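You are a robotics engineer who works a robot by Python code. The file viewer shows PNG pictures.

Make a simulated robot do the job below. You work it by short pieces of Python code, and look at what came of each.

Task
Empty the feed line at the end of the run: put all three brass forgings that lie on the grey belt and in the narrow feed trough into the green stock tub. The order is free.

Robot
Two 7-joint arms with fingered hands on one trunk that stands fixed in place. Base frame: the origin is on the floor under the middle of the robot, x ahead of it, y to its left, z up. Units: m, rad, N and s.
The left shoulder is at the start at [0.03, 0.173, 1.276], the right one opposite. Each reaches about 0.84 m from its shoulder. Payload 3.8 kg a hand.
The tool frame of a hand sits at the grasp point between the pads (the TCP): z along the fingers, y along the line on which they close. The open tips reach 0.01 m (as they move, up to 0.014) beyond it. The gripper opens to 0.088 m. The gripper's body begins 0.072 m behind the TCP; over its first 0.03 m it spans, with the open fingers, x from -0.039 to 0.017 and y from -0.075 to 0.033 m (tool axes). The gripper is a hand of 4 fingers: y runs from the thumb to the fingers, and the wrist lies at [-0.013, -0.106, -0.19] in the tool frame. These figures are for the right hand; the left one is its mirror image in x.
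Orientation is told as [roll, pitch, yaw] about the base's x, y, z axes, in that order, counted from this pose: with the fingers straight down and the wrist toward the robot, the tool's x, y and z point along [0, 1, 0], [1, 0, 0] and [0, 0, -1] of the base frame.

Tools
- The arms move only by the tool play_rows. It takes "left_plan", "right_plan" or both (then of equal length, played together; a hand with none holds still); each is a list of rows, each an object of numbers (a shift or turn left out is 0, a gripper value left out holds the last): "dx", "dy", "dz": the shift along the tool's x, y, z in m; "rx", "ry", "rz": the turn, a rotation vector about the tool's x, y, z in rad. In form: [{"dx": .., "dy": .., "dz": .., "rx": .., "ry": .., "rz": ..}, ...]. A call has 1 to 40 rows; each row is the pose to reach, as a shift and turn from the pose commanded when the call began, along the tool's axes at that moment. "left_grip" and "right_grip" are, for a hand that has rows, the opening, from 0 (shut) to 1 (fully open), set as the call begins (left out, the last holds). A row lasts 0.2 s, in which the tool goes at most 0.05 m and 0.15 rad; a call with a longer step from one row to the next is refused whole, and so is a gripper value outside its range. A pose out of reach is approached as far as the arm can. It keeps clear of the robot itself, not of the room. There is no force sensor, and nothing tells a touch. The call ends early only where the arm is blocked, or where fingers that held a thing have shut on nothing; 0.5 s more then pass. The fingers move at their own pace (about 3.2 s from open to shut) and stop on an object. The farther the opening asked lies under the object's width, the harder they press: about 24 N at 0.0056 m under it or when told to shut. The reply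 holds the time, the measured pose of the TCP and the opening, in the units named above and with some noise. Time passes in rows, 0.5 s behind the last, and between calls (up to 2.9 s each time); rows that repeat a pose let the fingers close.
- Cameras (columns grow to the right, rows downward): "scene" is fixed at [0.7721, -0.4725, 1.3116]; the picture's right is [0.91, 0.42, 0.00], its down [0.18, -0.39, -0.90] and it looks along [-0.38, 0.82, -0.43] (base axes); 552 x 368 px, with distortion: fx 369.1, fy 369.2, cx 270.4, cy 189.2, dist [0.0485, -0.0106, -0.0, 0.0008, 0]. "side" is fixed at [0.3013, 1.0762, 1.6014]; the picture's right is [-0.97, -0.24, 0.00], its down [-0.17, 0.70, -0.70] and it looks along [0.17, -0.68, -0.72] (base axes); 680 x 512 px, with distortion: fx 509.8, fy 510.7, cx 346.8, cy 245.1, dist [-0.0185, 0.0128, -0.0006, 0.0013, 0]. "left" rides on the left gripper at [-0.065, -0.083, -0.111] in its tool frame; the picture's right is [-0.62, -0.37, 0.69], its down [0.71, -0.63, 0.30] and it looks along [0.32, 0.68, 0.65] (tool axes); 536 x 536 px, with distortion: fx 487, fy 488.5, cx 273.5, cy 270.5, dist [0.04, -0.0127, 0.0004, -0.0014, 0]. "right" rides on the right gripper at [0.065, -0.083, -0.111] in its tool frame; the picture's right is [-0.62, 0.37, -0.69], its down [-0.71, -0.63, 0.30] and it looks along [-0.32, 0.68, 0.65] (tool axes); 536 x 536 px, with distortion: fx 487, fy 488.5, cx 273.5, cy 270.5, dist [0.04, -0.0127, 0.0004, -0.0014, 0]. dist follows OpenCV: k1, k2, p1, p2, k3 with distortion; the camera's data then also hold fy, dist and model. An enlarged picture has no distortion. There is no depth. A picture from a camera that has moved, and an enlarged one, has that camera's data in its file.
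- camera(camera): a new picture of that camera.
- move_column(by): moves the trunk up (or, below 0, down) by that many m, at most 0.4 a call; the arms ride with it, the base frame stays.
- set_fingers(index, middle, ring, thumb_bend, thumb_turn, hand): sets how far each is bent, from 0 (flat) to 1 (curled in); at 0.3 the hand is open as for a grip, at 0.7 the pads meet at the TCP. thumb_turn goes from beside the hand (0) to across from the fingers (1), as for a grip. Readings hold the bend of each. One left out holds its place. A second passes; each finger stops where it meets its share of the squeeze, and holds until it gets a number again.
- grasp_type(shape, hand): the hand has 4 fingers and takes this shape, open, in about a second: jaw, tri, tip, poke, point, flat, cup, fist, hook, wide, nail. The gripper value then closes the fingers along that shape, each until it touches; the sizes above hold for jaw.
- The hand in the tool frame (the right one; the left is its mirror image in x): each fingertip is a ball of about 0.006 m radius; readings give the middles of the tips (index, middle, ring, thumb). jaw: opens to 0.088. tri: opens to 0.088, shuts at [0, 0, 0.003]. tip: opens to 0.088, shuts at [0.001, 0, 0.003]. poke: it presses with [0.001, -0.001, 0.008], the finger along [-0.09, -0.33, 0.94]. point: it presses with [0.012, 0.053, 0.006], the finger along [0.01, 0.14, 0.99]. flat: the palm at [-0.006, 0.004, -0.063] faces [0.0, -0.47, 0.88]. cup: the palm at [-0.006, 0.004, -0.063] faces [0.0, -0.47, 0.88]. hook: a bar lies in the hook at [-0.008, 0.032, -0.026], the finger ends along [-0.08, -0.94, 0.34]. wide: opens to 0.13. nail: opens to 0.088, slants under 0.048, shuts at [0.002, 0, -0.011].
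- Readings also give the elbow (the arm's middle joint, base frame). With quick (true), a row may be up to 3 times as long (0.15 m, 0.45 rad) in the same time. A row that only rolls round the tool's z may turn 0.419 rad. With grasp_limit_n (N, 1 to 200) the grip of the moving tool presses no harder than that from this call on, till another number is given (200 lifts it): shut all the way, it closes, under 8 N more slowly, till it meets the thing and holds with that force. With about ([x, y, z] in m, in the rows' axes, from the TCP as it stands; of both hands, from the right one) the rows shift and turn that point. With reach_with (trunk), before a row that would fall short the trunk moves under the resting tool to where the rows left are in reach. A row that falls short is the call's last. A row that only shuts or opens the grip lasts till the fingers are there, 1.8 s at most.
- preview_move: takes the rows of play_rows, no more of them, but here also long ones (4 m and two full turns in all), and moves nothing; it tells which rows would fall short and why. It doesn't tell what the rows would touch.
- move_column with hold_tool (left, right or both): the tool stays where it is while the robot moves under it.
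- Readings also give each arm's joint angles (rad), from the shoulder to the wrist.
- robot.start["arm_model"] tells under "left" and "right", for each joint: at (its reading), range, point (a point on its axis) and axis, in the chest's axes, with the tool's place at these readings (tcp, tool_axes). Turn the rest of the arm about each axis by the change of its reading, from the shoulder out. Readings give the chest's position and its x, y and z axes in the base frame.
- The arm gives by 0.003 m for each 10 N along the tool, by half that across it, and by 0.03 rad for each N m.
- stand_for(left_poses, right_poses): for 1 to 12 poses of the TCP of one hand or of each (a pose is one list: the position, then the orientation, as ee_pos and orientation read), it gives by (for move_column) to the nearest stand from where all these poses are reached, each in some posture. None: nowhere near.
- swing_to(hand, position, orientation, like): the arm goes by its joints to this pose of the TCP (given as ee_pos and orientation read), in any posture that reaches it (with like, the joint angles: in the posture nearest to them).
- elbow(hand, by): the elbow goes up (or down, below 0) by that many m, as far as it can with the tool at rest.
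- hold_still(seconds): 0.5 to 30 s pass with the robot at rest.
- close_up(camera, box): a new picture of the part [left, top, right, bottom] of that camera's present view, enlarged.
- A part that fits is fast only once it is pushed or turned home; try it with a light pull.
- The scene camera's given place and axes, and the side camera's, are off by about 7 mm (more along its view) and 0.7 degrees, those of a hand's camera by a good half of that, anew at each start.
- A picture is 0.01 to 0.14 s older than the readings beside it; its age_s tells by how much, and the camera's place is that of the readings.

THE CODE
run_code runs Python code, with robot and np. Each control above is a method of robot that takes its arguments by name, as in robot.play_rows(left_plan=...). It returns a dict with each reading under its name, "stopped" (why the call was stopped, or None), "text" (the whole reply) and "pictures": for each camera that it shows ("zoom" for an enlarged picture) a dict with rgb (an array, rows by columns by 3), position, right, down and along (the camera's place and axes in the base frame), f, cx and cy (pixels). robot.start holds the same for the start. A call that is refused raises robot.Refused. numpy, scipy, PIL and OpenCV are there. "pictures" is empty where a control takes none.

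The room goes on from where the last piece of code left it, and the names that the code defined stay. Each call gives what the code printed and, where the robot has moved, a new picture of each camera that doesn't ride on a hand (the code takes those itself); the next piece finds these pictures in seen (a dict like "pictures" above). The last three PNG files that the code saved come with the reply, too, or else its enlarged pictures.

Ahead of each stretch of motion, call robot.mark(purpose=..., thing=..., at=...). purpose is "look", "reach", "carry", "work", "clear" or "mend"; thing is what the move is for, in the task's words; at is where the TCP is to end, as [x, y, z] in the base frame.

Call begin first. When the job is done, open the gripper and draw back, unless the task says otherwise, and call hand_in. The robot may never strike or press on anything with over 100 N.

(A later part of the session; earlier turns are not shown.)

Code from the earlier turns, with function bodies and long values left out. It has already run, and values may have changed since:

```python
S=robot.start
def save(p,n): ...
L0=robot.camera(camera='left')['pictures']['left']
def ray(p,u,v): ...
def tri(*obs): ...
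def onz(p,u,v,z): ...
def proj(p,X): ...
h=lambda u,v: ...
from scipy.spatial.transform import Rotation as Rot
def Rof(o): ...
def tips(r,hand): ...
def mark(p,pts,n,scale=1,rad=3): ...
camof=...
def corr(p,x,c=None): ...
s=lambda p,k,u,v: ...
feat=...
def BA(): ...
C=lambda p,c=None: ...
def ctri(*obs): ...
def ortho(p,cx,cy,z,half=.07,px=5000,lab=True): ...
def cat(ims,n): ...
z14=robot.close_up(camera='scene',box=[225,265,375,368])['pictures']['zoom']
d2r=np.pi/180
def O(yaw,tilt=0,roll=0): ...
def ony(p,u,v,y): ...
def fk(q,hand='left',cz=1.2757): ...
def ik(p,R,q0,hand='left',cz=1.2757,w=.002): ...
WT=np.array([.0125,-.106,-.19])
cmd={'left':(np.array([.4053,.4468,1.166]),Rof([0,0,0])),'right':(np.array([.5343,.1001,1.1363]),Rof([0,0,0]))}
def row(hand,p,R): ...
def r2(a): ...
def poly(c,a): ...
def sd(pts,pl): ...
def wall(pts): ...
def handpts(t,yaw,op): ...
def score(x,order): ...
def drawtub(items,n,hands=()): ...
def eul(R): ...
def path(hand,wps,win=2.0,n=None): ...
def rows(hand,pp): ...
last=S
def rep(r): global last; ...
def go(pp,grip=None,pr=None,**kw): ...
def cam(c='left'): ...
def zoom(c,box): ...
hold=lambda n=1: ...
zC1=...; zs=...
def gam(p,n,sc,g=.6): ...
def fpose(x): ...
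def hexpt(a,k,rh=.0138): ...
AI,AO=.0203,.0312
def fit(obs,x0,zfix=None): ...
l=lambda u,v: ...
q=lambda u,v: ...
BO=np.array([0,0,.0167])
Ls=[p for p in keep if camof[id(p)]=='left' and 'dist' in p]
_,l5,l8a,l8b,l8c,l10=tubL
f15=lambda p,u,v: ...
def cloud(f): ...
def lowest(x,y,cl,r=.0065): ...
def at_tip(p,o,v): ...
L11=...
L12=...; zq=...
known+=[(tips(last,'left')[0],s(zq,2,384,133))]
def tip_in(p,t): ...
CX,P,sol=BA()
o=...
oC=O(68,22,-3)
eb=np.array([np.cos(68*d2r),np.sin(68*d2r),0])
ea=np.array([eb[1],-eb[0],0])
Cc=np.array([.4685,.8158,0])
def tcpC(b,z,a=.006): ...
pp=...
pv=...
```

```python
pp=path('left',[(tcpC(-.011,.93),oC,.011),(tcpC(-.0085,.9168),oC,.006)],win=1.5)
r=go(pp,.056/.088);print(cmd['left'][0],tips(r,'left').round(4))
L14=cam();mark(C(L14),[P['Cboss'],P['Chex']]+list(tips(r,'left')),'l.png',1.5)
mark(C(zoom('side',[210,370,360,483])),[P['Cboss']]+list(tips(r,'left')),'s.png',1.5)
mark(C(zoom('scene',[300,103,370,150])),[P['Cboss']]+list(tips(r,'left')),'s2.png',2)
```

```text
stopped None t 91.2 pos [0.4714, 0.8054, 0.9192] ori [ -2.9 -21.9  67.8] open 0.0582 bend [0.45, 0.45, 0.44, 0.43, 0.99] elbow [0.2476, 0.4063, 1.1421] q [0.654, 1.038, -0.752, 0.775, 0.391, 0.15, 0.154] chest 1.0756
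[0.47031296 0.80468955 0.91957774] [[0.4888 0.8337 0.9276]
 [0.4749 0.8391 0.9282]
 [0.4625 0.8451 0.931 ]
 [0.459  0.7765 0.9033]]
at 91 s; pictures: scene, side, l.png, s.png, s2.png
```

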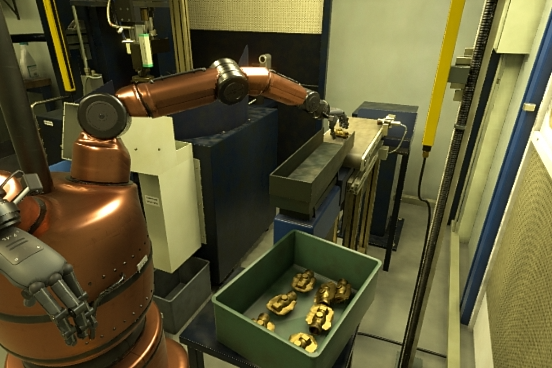

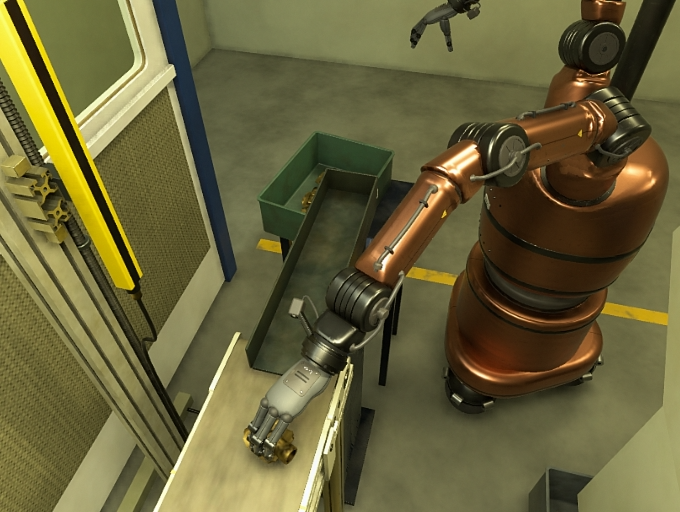

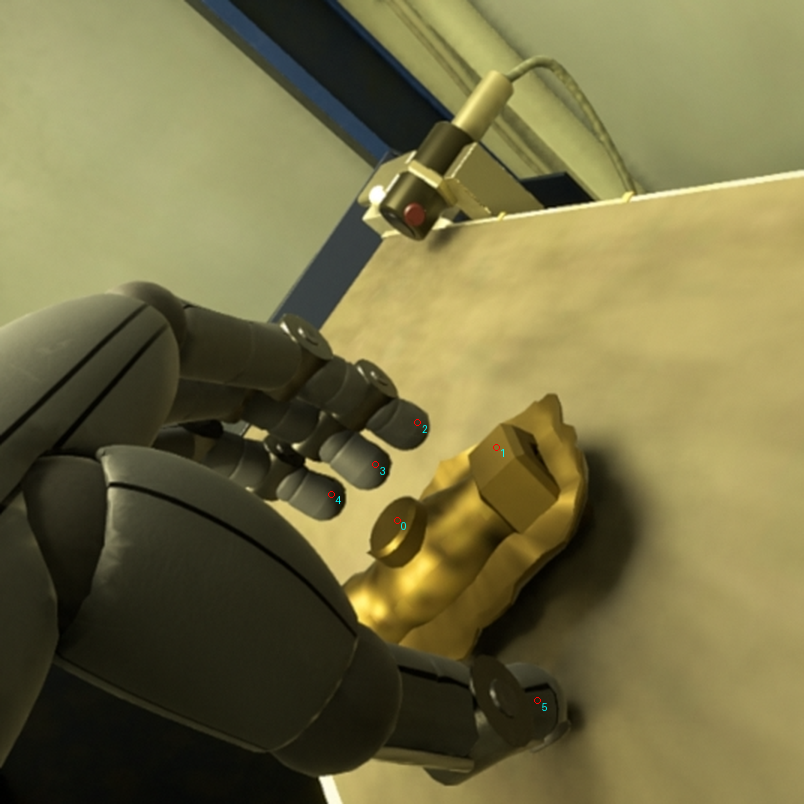

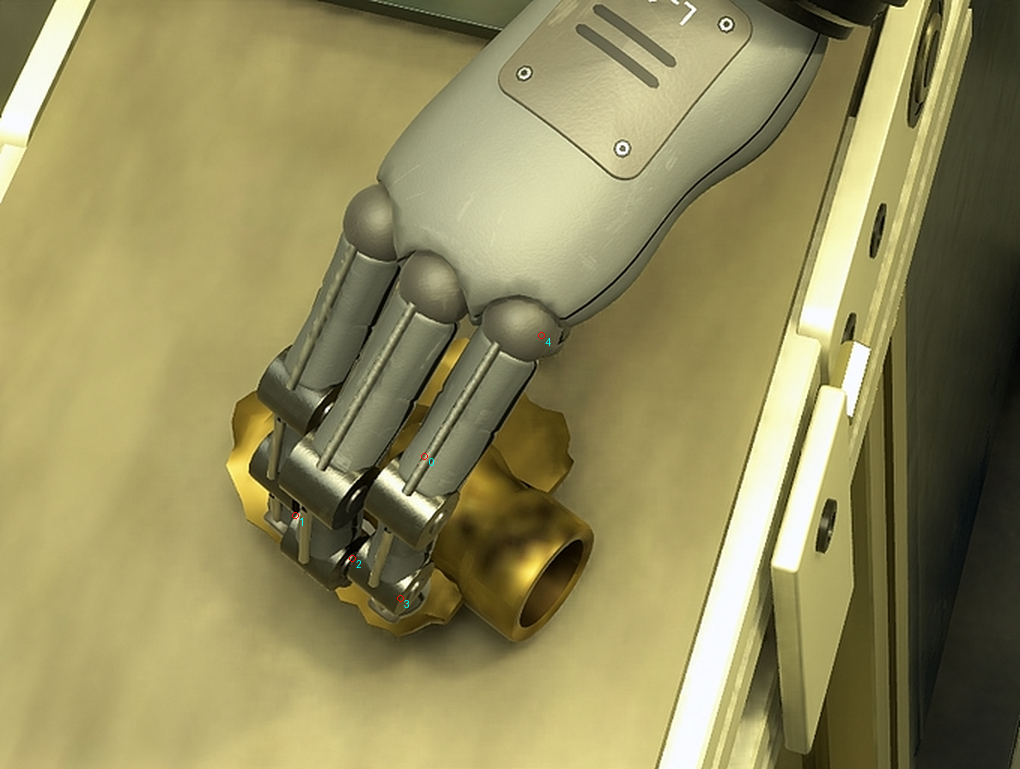

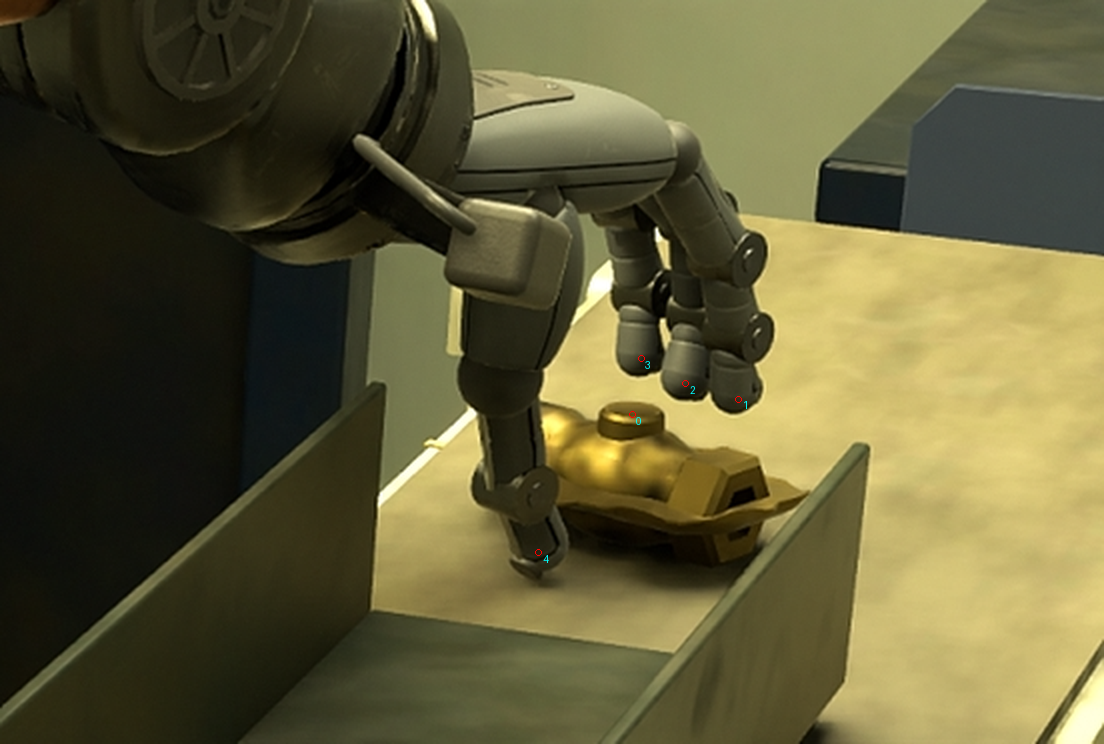

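```python
pp=path('left',[(tcpC(.003,.9108),O(68,21,-3),.003)],win=1,n=5)
r=go(np.vstack([pp]+[pp[-1:]]*4),0.,grasp_limit_n=22);print(cmd['left'][0],tips(r,'left').round(4),r['left_fingertips'])
L15=cam();gam(L15,'l.png',1.6)
mark(C(zoom('side',[210,370,360,483])),[],'s.png',1.5)
mark(C(zoom('scene',[300,103,370,150])),[],'s2.png',2)
```

```text
stopped None t 93.5 pos [0.4768, 0.8148, 0.9145] ori [ -3.  -21.3  67.7] open 0.0191 bend [0.64, 0.65, 0.66, 0.55, 1.0] elbow [0.2411, 0.415, 1.1091] q [0.716, 1.117, -0.78, 0.592, 0.403, 0.248, 0.199] chest 1.0756
[0.47462093 0.81535217 0.91357774] [[0.4814 0.8268 0.9163]
 [0.4721 0.8295 0.9158]
 [0.4582 0.8335 0.9172]
 [0.4703 0.7964 0.9055]] [[0.0004, 0.0126, 0.003], [0.0101, 0.0115, 0.0026], [0.0243, 0.0106, -0.0001], [-0.0009, -0.0214, 0.0014]]
at 93 s; pictures: scene, side, l.png, s.png, s2.png
```

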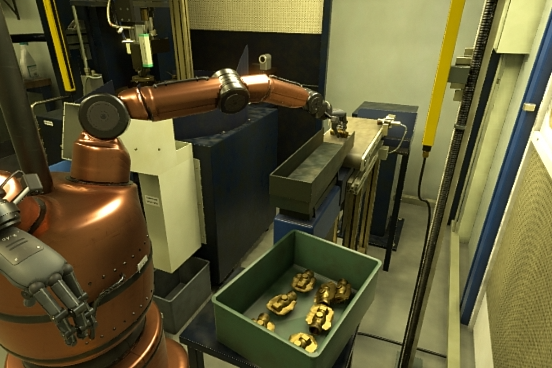

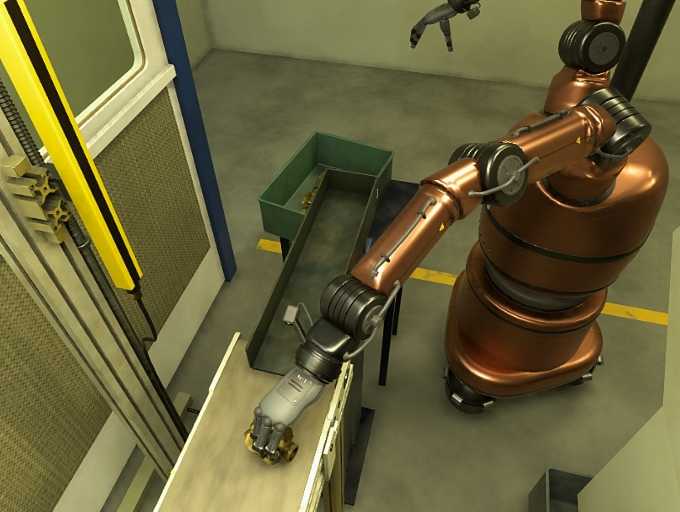

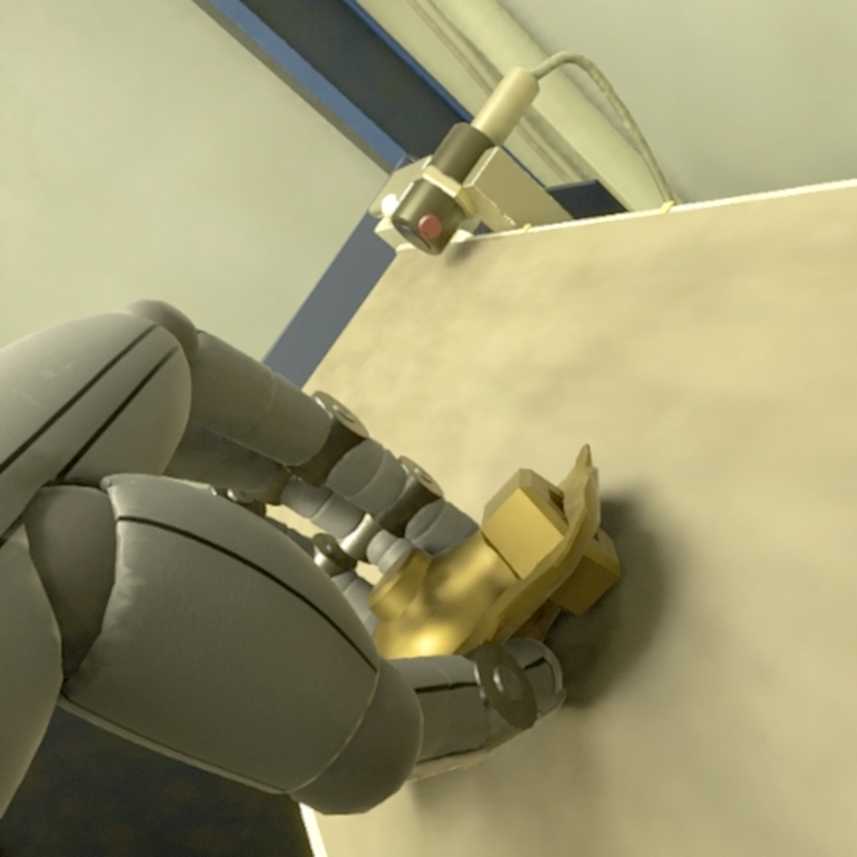

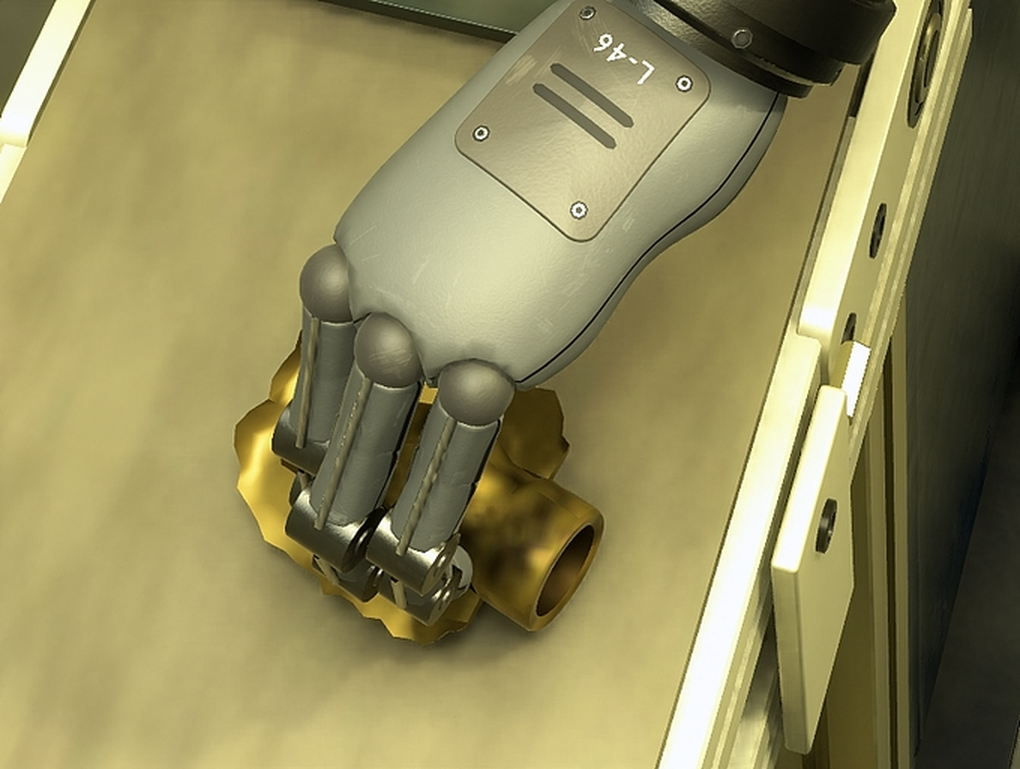

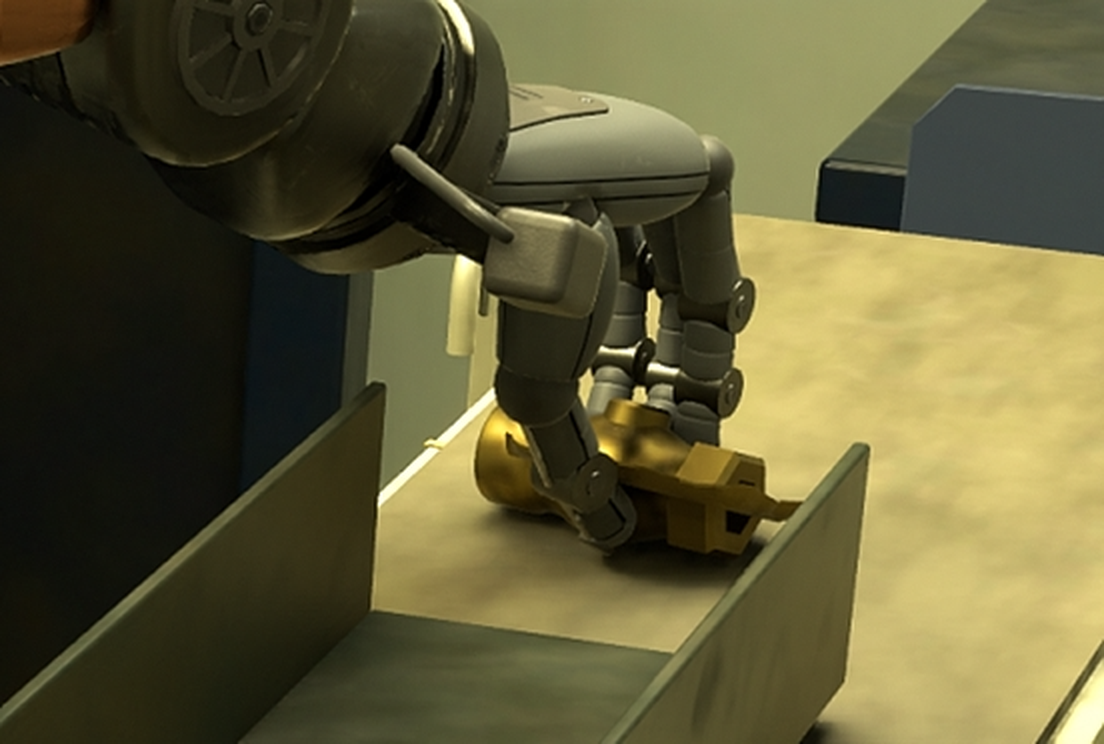

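```python
robot.mark(purpose='carry',thing='brass forging from the grey belt to the green stock tub',at=[.66,.19,.75])
r=go(path('left',[(tcpC(.001,.925),O(68,21,-3),.008),(tcpC(-.008,.955),O(68,20,-3),.018)],win=1.5));print(r['left_fingertips'])
L16=cam();gam(L16,'l.png',1.6)
zc=zoom('scene',[300,93,380,147]);mark(zc,[],'s2.png',2)
zd=zoom('side',[210,360,360,473]);mark(zd,[],'s.png',1.5)
```

```text
stopped None t 95.2 pos [0.4704, 0.8074, 0.957] ori [ -3.1 -20.3  67.8] open 0.0151 bend [0.68, 0.66, 0.65, 0.6, 1.0] elbow [0.2389, 0.4052, 1.1567] q [0.651, 0.99, -0.77, 0.721, 0.38, 0.271, 0.157] chest 1.0755
[[-0.0122, 0.0082, 0.0036], [0.0104, 0.0116, 0.0035], [0.0227, 0.012, 0.0001], [0.004, -0.0243, 0.0021]]
at 95 s; pictures: scene, side, l.png, s2.png, s.png
```

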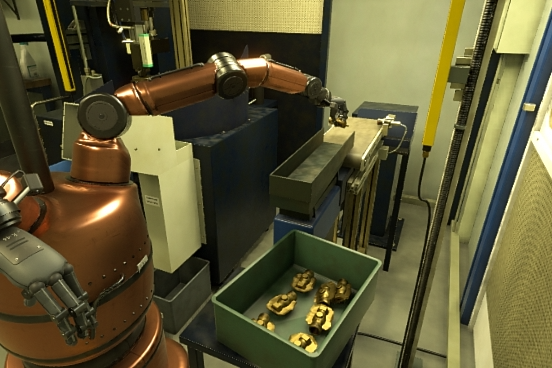

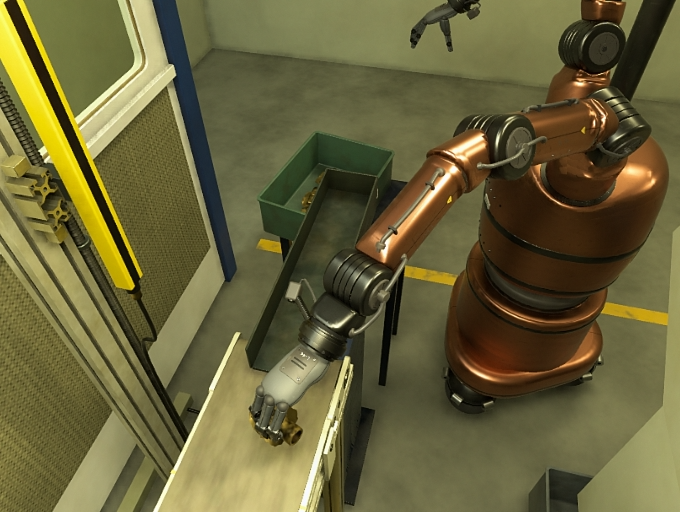

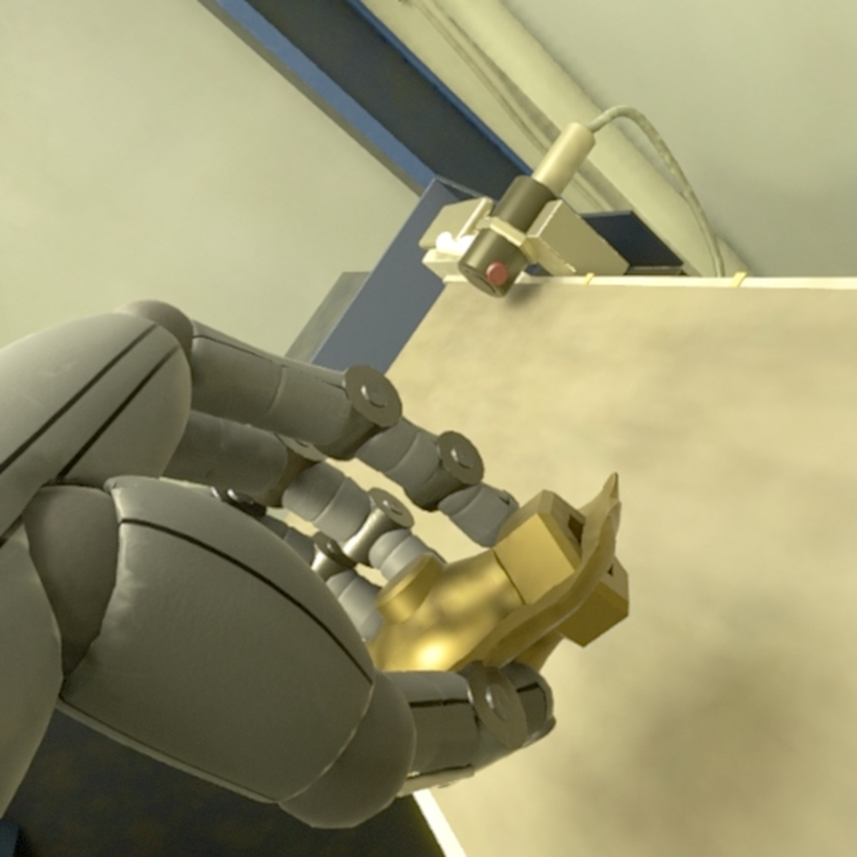

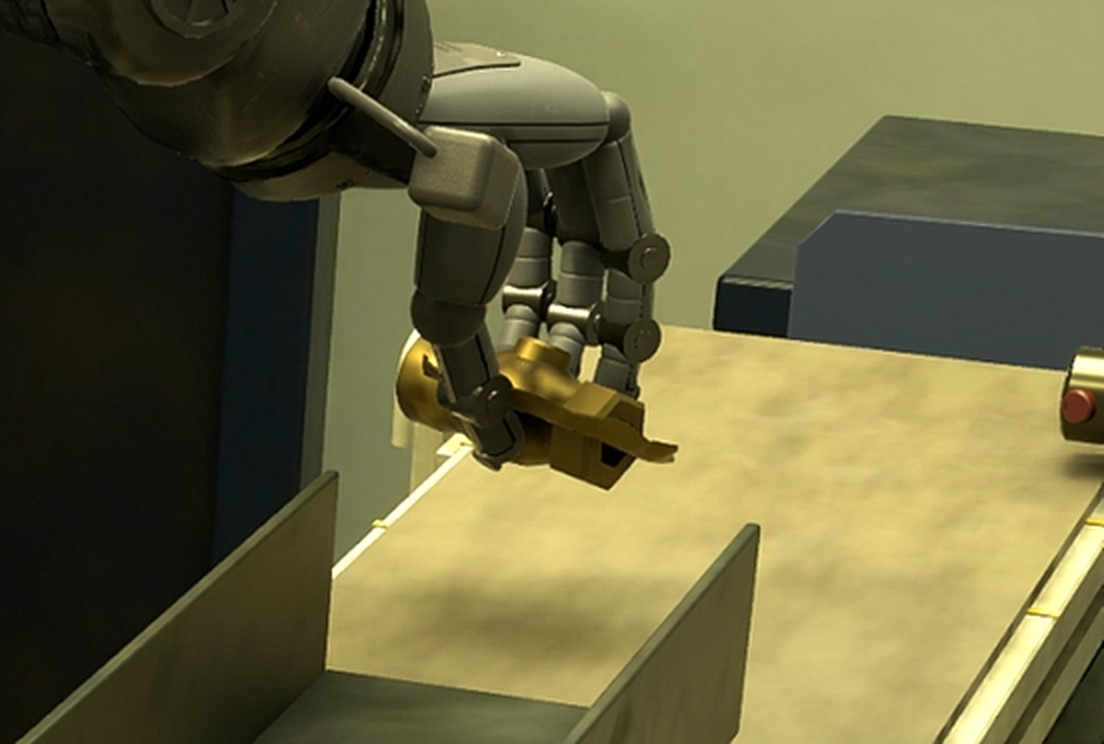

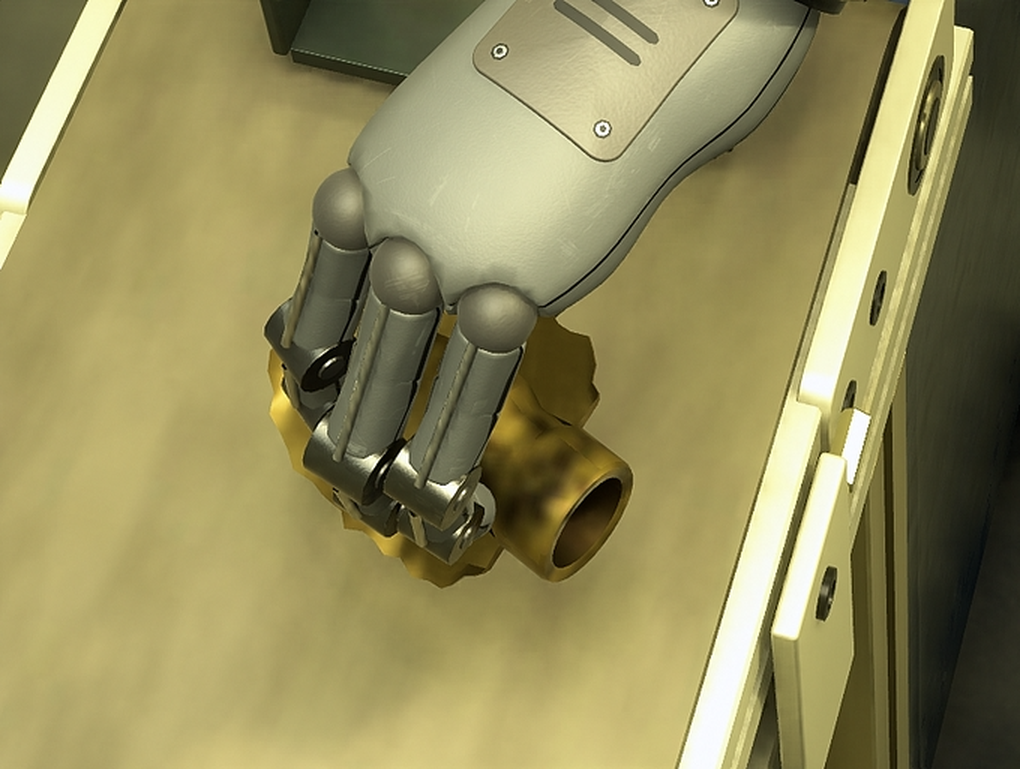

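```python
pp=path('left',[([.476,.785,.992],O(66,20,-3),.02),([.488,.70,1.0],O(62,20,-3),.03),([.492,.34,1.0],O(32,18,-3),.035)],win=2.5)
pv=robot.preview_move(left_plan=rows('left',pp));print(len(pp),pv['text'])
if 'every row' in pv['text']:
    r=go(pp);print(r['left_fingertips'])
    L17=cam();zl=zoom('left',[220,270,420,470]);gam(zl,'l.png',1.6)
    u,v=proj(C(S['pictures']['scene']),r['left_ee_pos']);zc=zoom('scene',[u-46,v-31,u+46,v+31]);gam(zc,'s2.png',2)
    u,v=proj(C(S['pictures']['side']),r['left_ee_pos']);zd=zoom('side',[u-57,v-43,u+57,v+43]);gam(zd,'s.png',1.5)
```

```text
18 every row is in reach
left fingertips at the last pose, as now bent (base frame): [[0.506, 0.334, 0.999], [0.497, 0.355, 0.999], [0.49, 0.366, 1.001], [0.471, 0.332, 0.989]]
stopped None t 99.2 pos [0.491, 0.3394, 0.9973] ori [ -2.7 -17.9  32.2] open 0.0151 bend [0.65, 0.66, 0.68, 0.55, 1.0] elbow [0.1597, 0.2126, 1.3714] q [-0.674, 0.38, -1.028, 2.225, 0.485, -0.389, -0.283] chest 1.0749
[[-0.0047, 0.0113, 0.004], [0.0101, 0.0105, 0.003], [0.0232, 0.0092, -0.0003], [0.0, -0.0229, 0.0009]]
at 99 s; pictures: scene, side, l.png, s2.png, s.png
```

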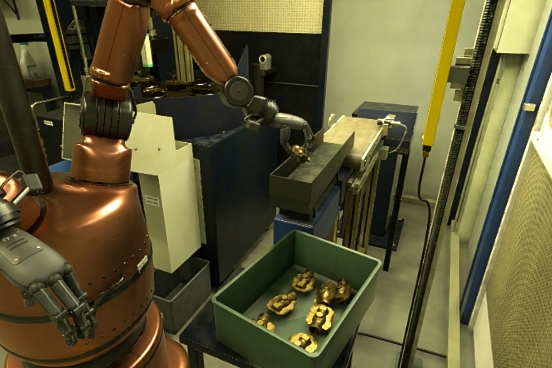

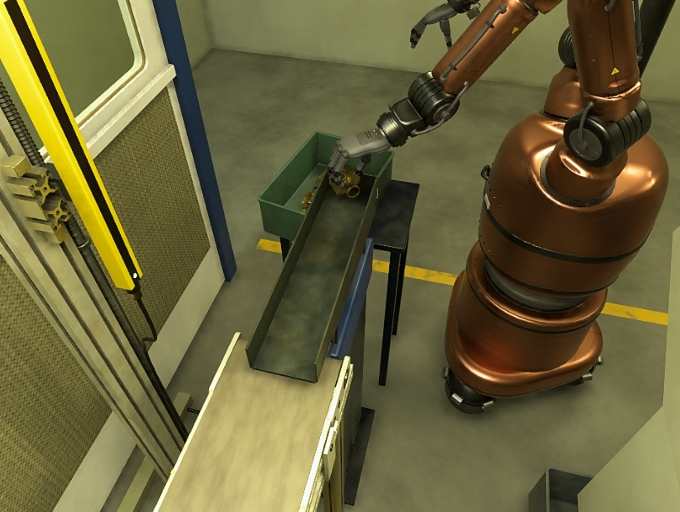

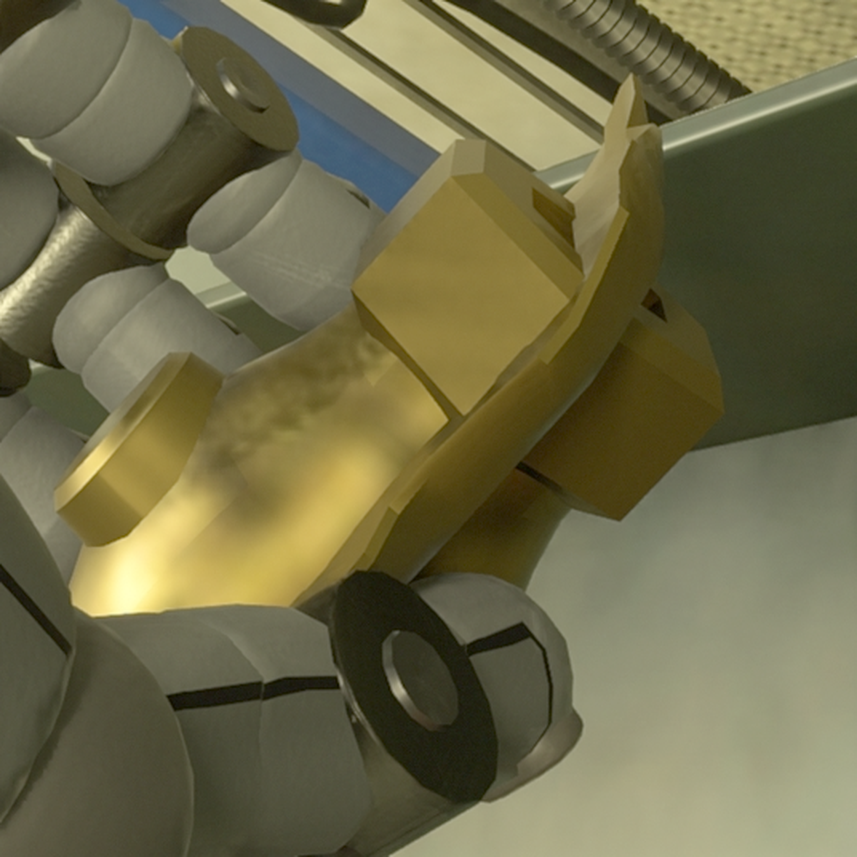

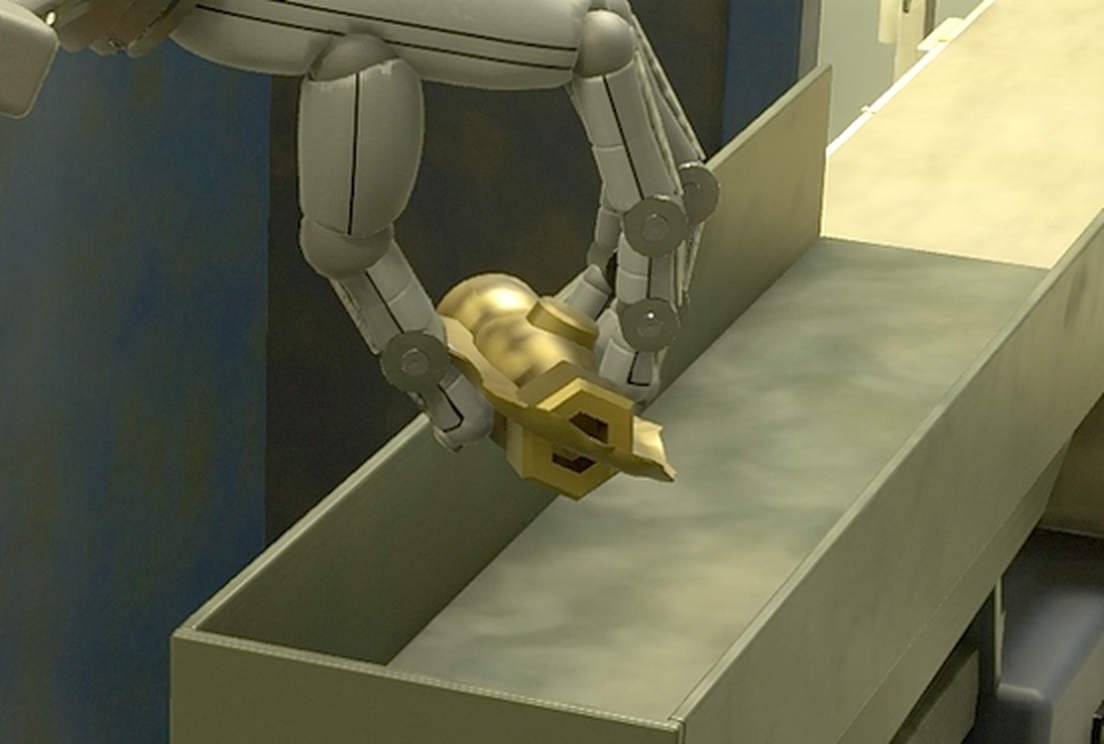

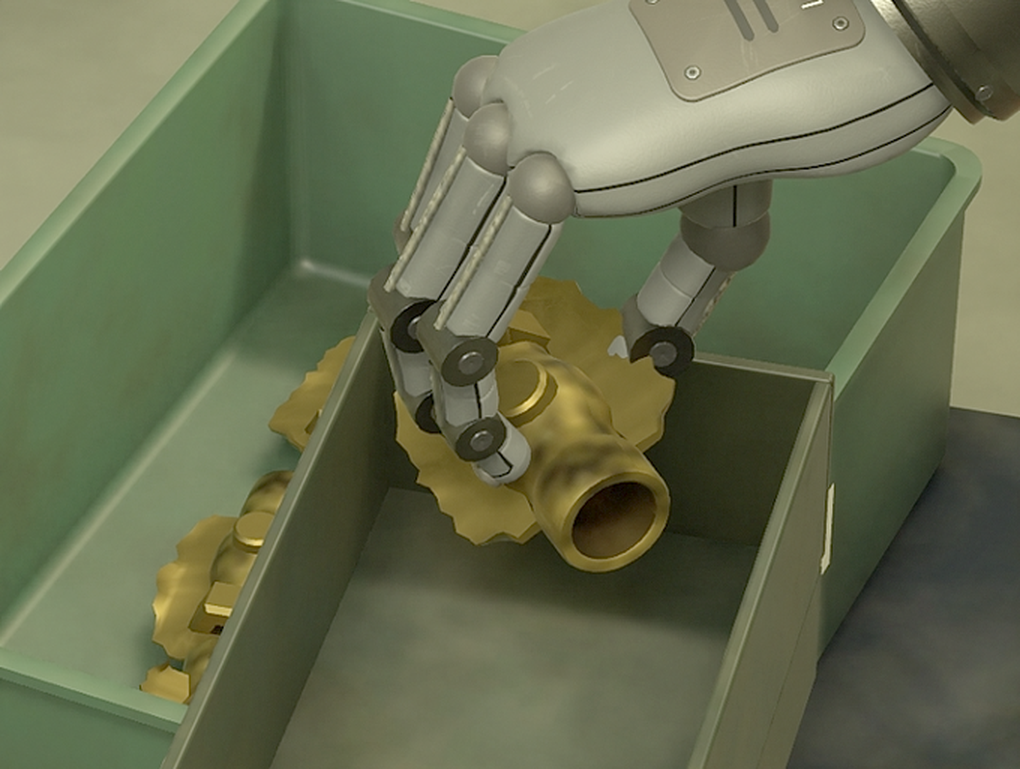

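```python
c2=lambda u,v:s(zc,2,u,v)
fC=fit([(hexpt(AO,1),c2(633,403)),(hexpt(AO,2),c2(580,376)),(hexpt(AO,4),c2(522,477)),(hexpt(AO,5),c2(578,499)),(BO,c2(567,316)),(BO,s(zd,1.5,516,387)),(np.array([-.032,0,0]),s(zd,1.5,617,522)),(hexpt(AO,2),s(zl,1.6,452,177)),(hexpt(AI,2),s(zl,1.6,354,289)),(hexpt(AO,3),s(zl,1.6,570,302)),(hexpt(AI,3),s(zl,1.6,462,415)),(BO,s(zl,1.6,113,428))],[.49,.34,.99,-.5,.2,-58*d2r])
print(fC)
Rt=Rof(last['left_orientation']);pt=np.array(last['left_ee_pos'])
cC=(cloud(fC)-pt)@Rt;pC=(fC[0]-pt)@Rt;RC=Rt.T@Rot.from_euler('xyz',fC[1]*d2r).as_matrix();print(pC,RC.round(2))
l=lambda u,v:s(L11,1.6,u,v);l12=lambda u,v:s(L12,1.6,u,v)
fA=fit([(BO,l(606,394)),(BO,l12(823,249)),(BO,q(809,450)),(hexpt(AI,1),l(700,406)),(hexpt(AO,1),l(741,424)),(hexpt(AI,2),l(680,456)),(hexpt(AO,2),l(720,477)),(hexpt(AI,0),l(737,376)),(hexpt(AO,0),l(777,394)),(hexpt(AI,1),q(836,528)),(hexpt(AO,1),q(830,562)),(hexpt(AO,2),q(772,578)),(hexpt(AO,0),q(876,597))],[.65,.2,.72,.4,0,-75*d2r],.72)
fB=fit([(BO,l(614,584)),(BO,q(629,505)),(hexpt(AO,1),l(521,536)),(hexpt(AI,1),l(552,557)),(hexpt(AO,2),l(530,489)),(hexpt(AI,2),l(563,508)),(hexpt(AO,3),l(563,459)),(hexpt(AI,3),l(595,475)),(hexpt(AO,1),q(626,437)),(hexpt(AI,1),q(621,469)),(hexpt(AO,2),q(682,417)),(hexpt(AI,2),q(677,447)),(hexpt(AO,3),q(728,445))],[.625,.185,.72,-.4,0,100*d2r],.72)
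f5=fit([(BO,l12(620,522)),(BO,q(443,340)),(hexpt(AI,2),q(376,404)),(hexpt(AO,2),q(358,436)),(hexpt(AI,1),q(436,419)),(hexpt(AO,1),q(417,451)),(hexpt(AI,2),l12(667,598)),(hexpt(AO,1),l12(732,586))],[.56,.2,.72,0,0,-90*d2r],.719)
print(fA,fB,f5)
print('s1 flash',[onz(C(zq),u/2,v/2,.719) for u,v in[(530,657),(600,653),(680,675),(745,715)]])
zt=zoom('scene',[190,210,400,368]);mark(zt,[],'t.png',2)
cat([ortho(C(zt),.63,.17,.719,half=.11,px=3600)],'o.png')
```

```text
(array([0.481 , 0.3455, 0.9923]), array([-28.5,   1.5, -50.4]), np.float64(18.9))
[ 0.01062709 -0.00649772  0.00265607] [[-0.99  0.16  0.01]
 [ 0.11  0.68  0.72]
 [ 0.11  0.71 -0.69]]
(array([0.6504, 0.2071, 0.7203]), array([ 28.2,   0.6, -82.8]), np.float64(52.5)) (array([0.6211, 0.1759, 0.7204]), array([-32.1,   0.3, 102.6]), np.float64(44.1)) (array([0.5602, 0.2074, 0.7189]), array([  4.5,   0.7, -93.4]), np.float64(9.3))
s1 flash [array([0.6024, 0.1392, 0.719 ]), array([0.6151, 0.1463, 0.719 ]), array([0.6319, 0.1471, 0.719 ]), array([0.6471, 0.1417, 0.719 ])]
at 99 s; pictures: t.png, o.png
```

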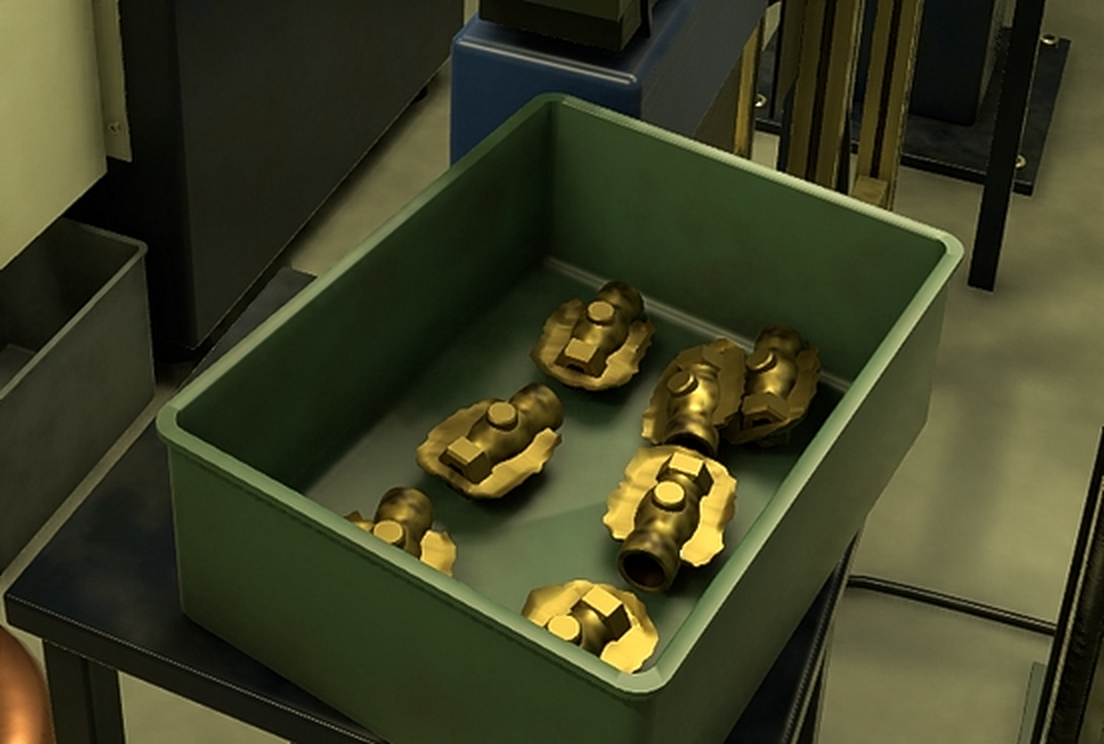

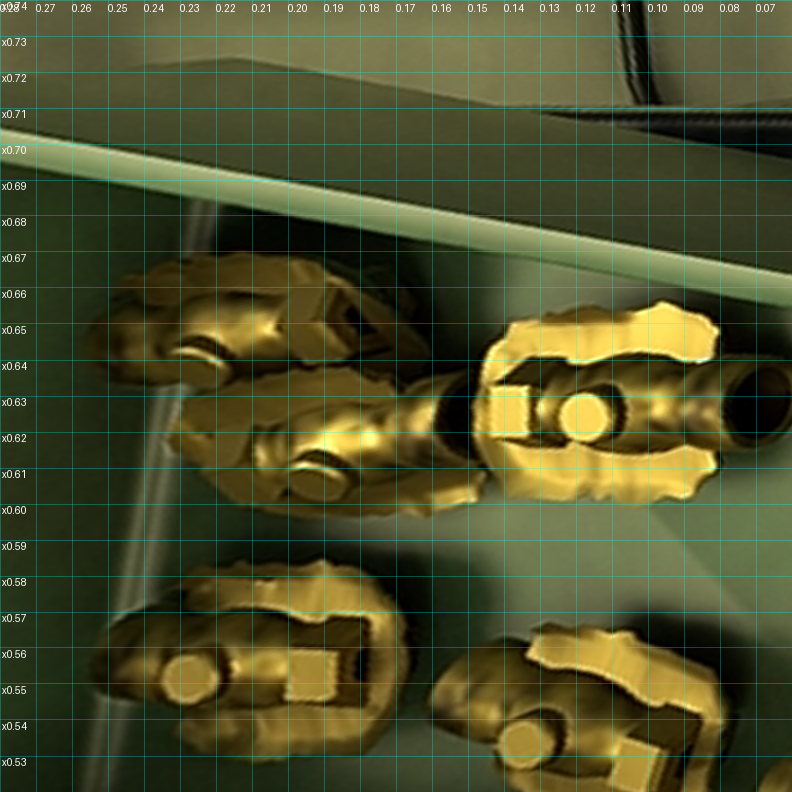

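```python
from scipy.spatial import cKDTree
rimA=[onz(C(zt),u/2,v/2,.811) for u,v in[(944,252),(652,665)]];rimB=[onz(C(zt),u/2,v/2,.811) for u,v in[(560,103),(940,240)]]
print('far wall',rimA,'left wall',rimB)
print('floor corner hand cam',onz(C(L11),772/1.6,168/1.6,.708))
V2=(rimA[0]-rimA[1])[:2];V2/=np.linalg.norm(V2);U2=np.array([V2[1],-V2[0]])
env=np.vstack([cloud(fA),cloud(fB)]);kd=cKDTree(env)
hp=np.array(last['left_fingertips']+[[-.007,.022,-.006],[.01,.026,-.003],[.024,.025,-.006],[-.01,.027,-.028],[.01,.037,-.024],[.027,.035,-.028],[-.012,.024,-.069],[.01,.027,-.069],[.03,.024,-.069]])
for xy,o in[((.668,.187),O(-3,18,10)),((.670,.190),O(-3,22,10)),((.668,.187),O(0,20,6))]:
    R=Rof(o)
    for z in np.arange(.79,.72,-.001):
        p=np.r_[xy,z];cc=p+cC@R.T;hh=p+hp@R.T
        if kd.query(cc)[0].min()<.0012 or kd.query(hh)[0].min()<.007:break
    print(xy,round(z,3),'gapC',kd.query(cc)[0].min().round(4),'C',(p+R@pC).round(3),'axis',(R@RC)[:,0].round(2),'wall gap C',((rimA[0][:2]-cc[:,:2])@U2).min().round(4),((rimB[1][:2]-cc[:,:2])@V2).min().round(4),'hand',(((rimA[0][:2]-hh[:,:2])@U2).min()-.008).round(4),(((rimB[1][:2]-hh[:,:2])@V2).min()-.009).round(4),'wrist',(p+R@WT).round(3))
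```

```text
far wall [array([0.7191, 0.226 , 0.811 ]), array([ 0.6673, -0.0557,  0.811 ])] left wall [array([0.5088, 0.2717, 0.811 ]), array([0.7157, 0.2346, 0.811 ])]
floor corner hand cam [0.7182 0.2294 0.708 ]
(0.668, 0.187) 0.753 gapC 0.0006 C [0.663 0.198 0.75 ] axis [ 0.15 -0.96 -0.23] wall gap C 0.021 0.0106 hand 0.0088 0.0214 wrist [0.508 0.175 0.9  ]
(0.67, 0.19) 0.753 gapC 0.0009 C [0.665 0.201 0.75 ] axis [ 0.16 -0.96 -0.22] wall gap C 0.0182 0.0073 hand 0.0099 0.0182 wrist [0.5   0.178 0.889]
(0.668, 0.187) 0.752 gapC 0.0007 C [0.662 0.198 0.748] axis [ 0.18 -0.97 -0.16] wall gap C 0.02 0.0111 hand 0.0107 0.0189 wrist [0.503 0.18  0.895]
at 99 s; pictures: none, as the robot has not moved
```

```python
oP=O(-3,18,10)
pp=path('left',[([.61,.195,.995],O(5,18,6),.033),([.664,.182,.92],oP,.033),([.668,.183,.78],oP,.027),([.670,.183,.7545],oP,.01)],win=2.2)
pv=robot.preview_move(left_plan=rows('left',pp));print(len(pp),pv['text'])
if 'every row' in pv['text']:
    robot.mark(purpose='carry',thing='brass forging from the grey belt to the green stock tub',at=[.670,.183,.7545])
    r=go(pp);print(r['left_fingertips'])
    L18=cam();gam(L18,'l.png',1.6)
    zq2=zoom('scene',[255,215,405,340]);gam(zq2,'s.png',2)
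```

```text
19 every row is in reach
left fingertips at the last pose, as now bent (base frame): [[0.682, 0.178, 0.752], [0.681, 0.193, 0.755], [0.679, 0.206, 0.76], [0.649, 0.185, 0.744]]
stopped None t 103.5 pos [0.6698, 0.1828, 0.7523] ori [  9.7 -18.   -3.1] open 0.014 bend [0.65, 0.66, 0.67, 0.6, 1.0] elbow [0.3435, 0.1623, 1.152] q [-0.168, 1.262, -0.429, 1.456, 0.166, -0.508, -0.215] chest 1.075
[[-0.0064, 0.0097, 0.0043], [0.0103, 0.0112, 0.0031], [0.0243, 0.0099, 0.0013], [0.0028, -0.0234, 0.0028]]
at 103 s; pictures: scene, side, l.png, s.png
```

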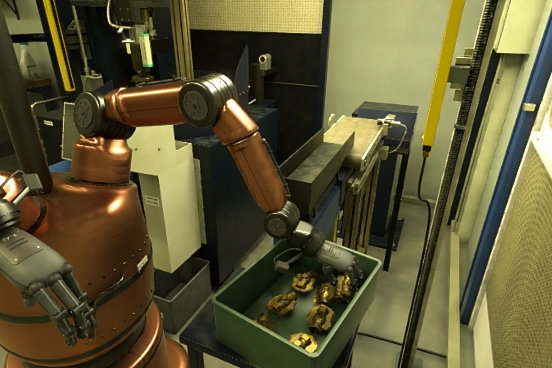

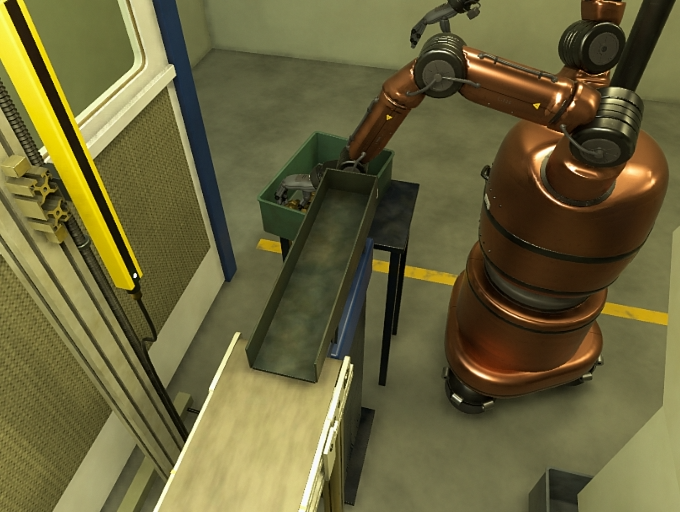

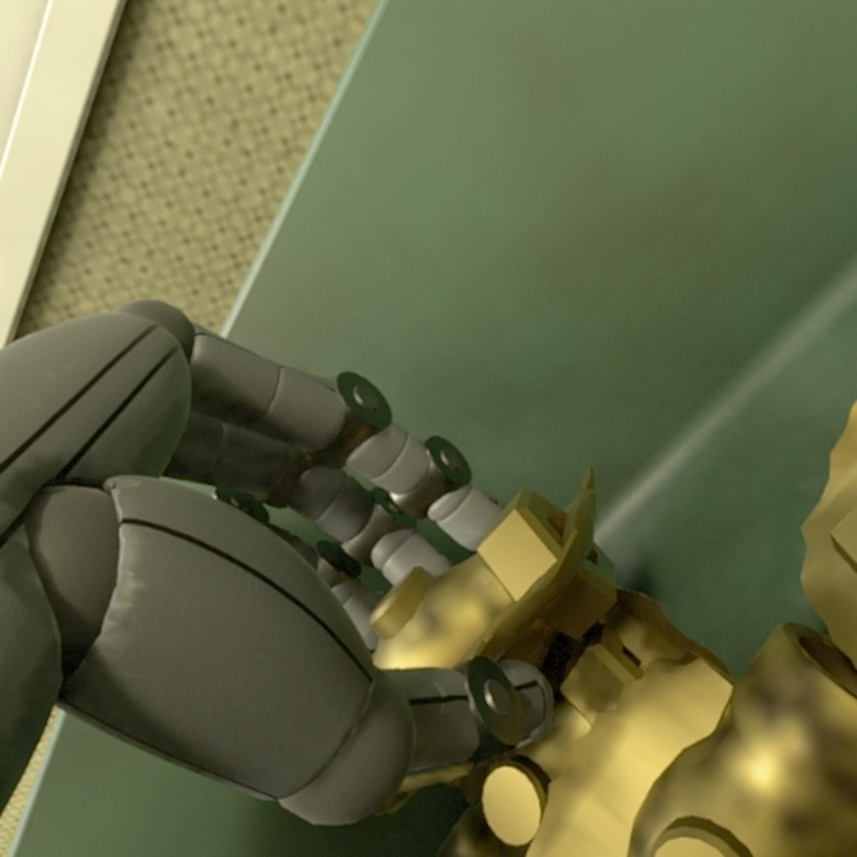

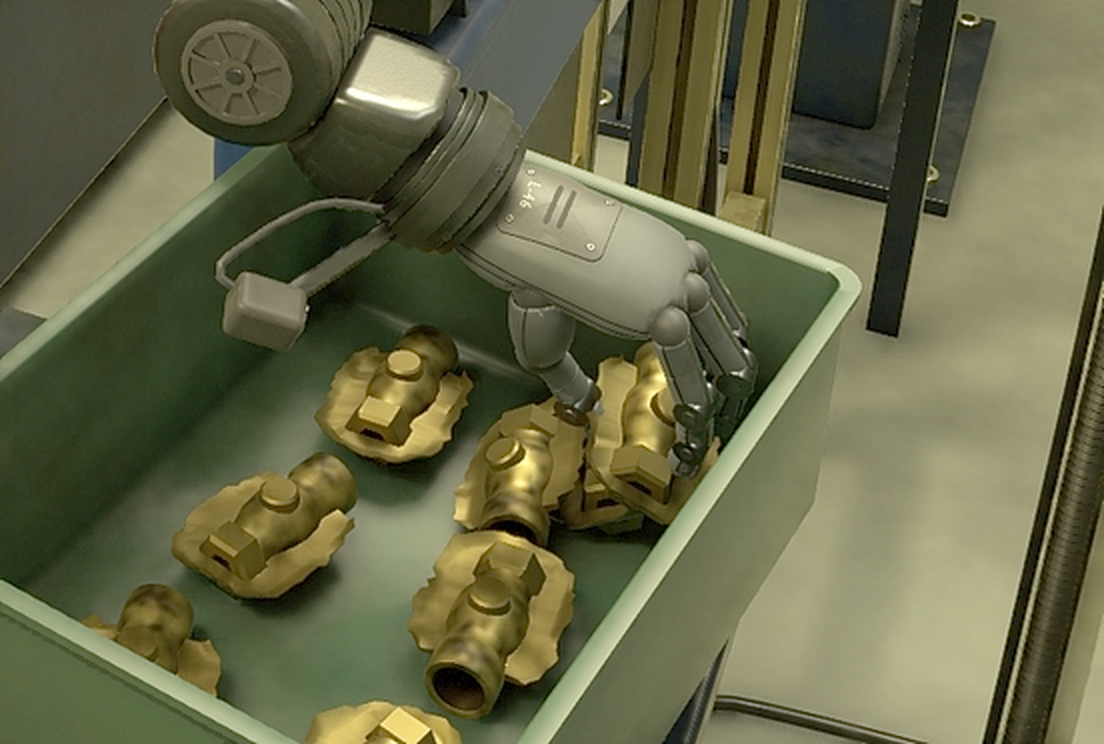

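```python
robot.mark(purpose='clear',thing='third brass forging in the green stock tub',at=[.60,.15,.95])
r=robot.set_fingers(thumb_bend=.44,hand='left');rep(r);print(r['left_fingertips'])
L19=cam();gam(L19,'l.png',1.6)
zq2=zoom('scene',[285,245,395,330]);gam(zq2,'s.png',2)
```

```text
stopped None t 104.5 pos [0.67, 0.1833, 0.7525] ori [  9.8 -18.   -3. ] open 0.0337 bend [0.65, 0.66, 0.67, 0.46, 1.0] elbow [0.3435, 0.1623, 1.152] q [-0.166, 1.262, -0.429, 1.454, 0.166, -0.506, -0.216] chest 1.075
[[-0.0071, 0.0108, 0.0043], [0.0095, 0.0099, 0.0043], [0.0246, 0.0088, 0.0018], [0.0053, -0.0362, 0.0022]]
at 105 s; pictures: scene, side, l.png, s.png
```

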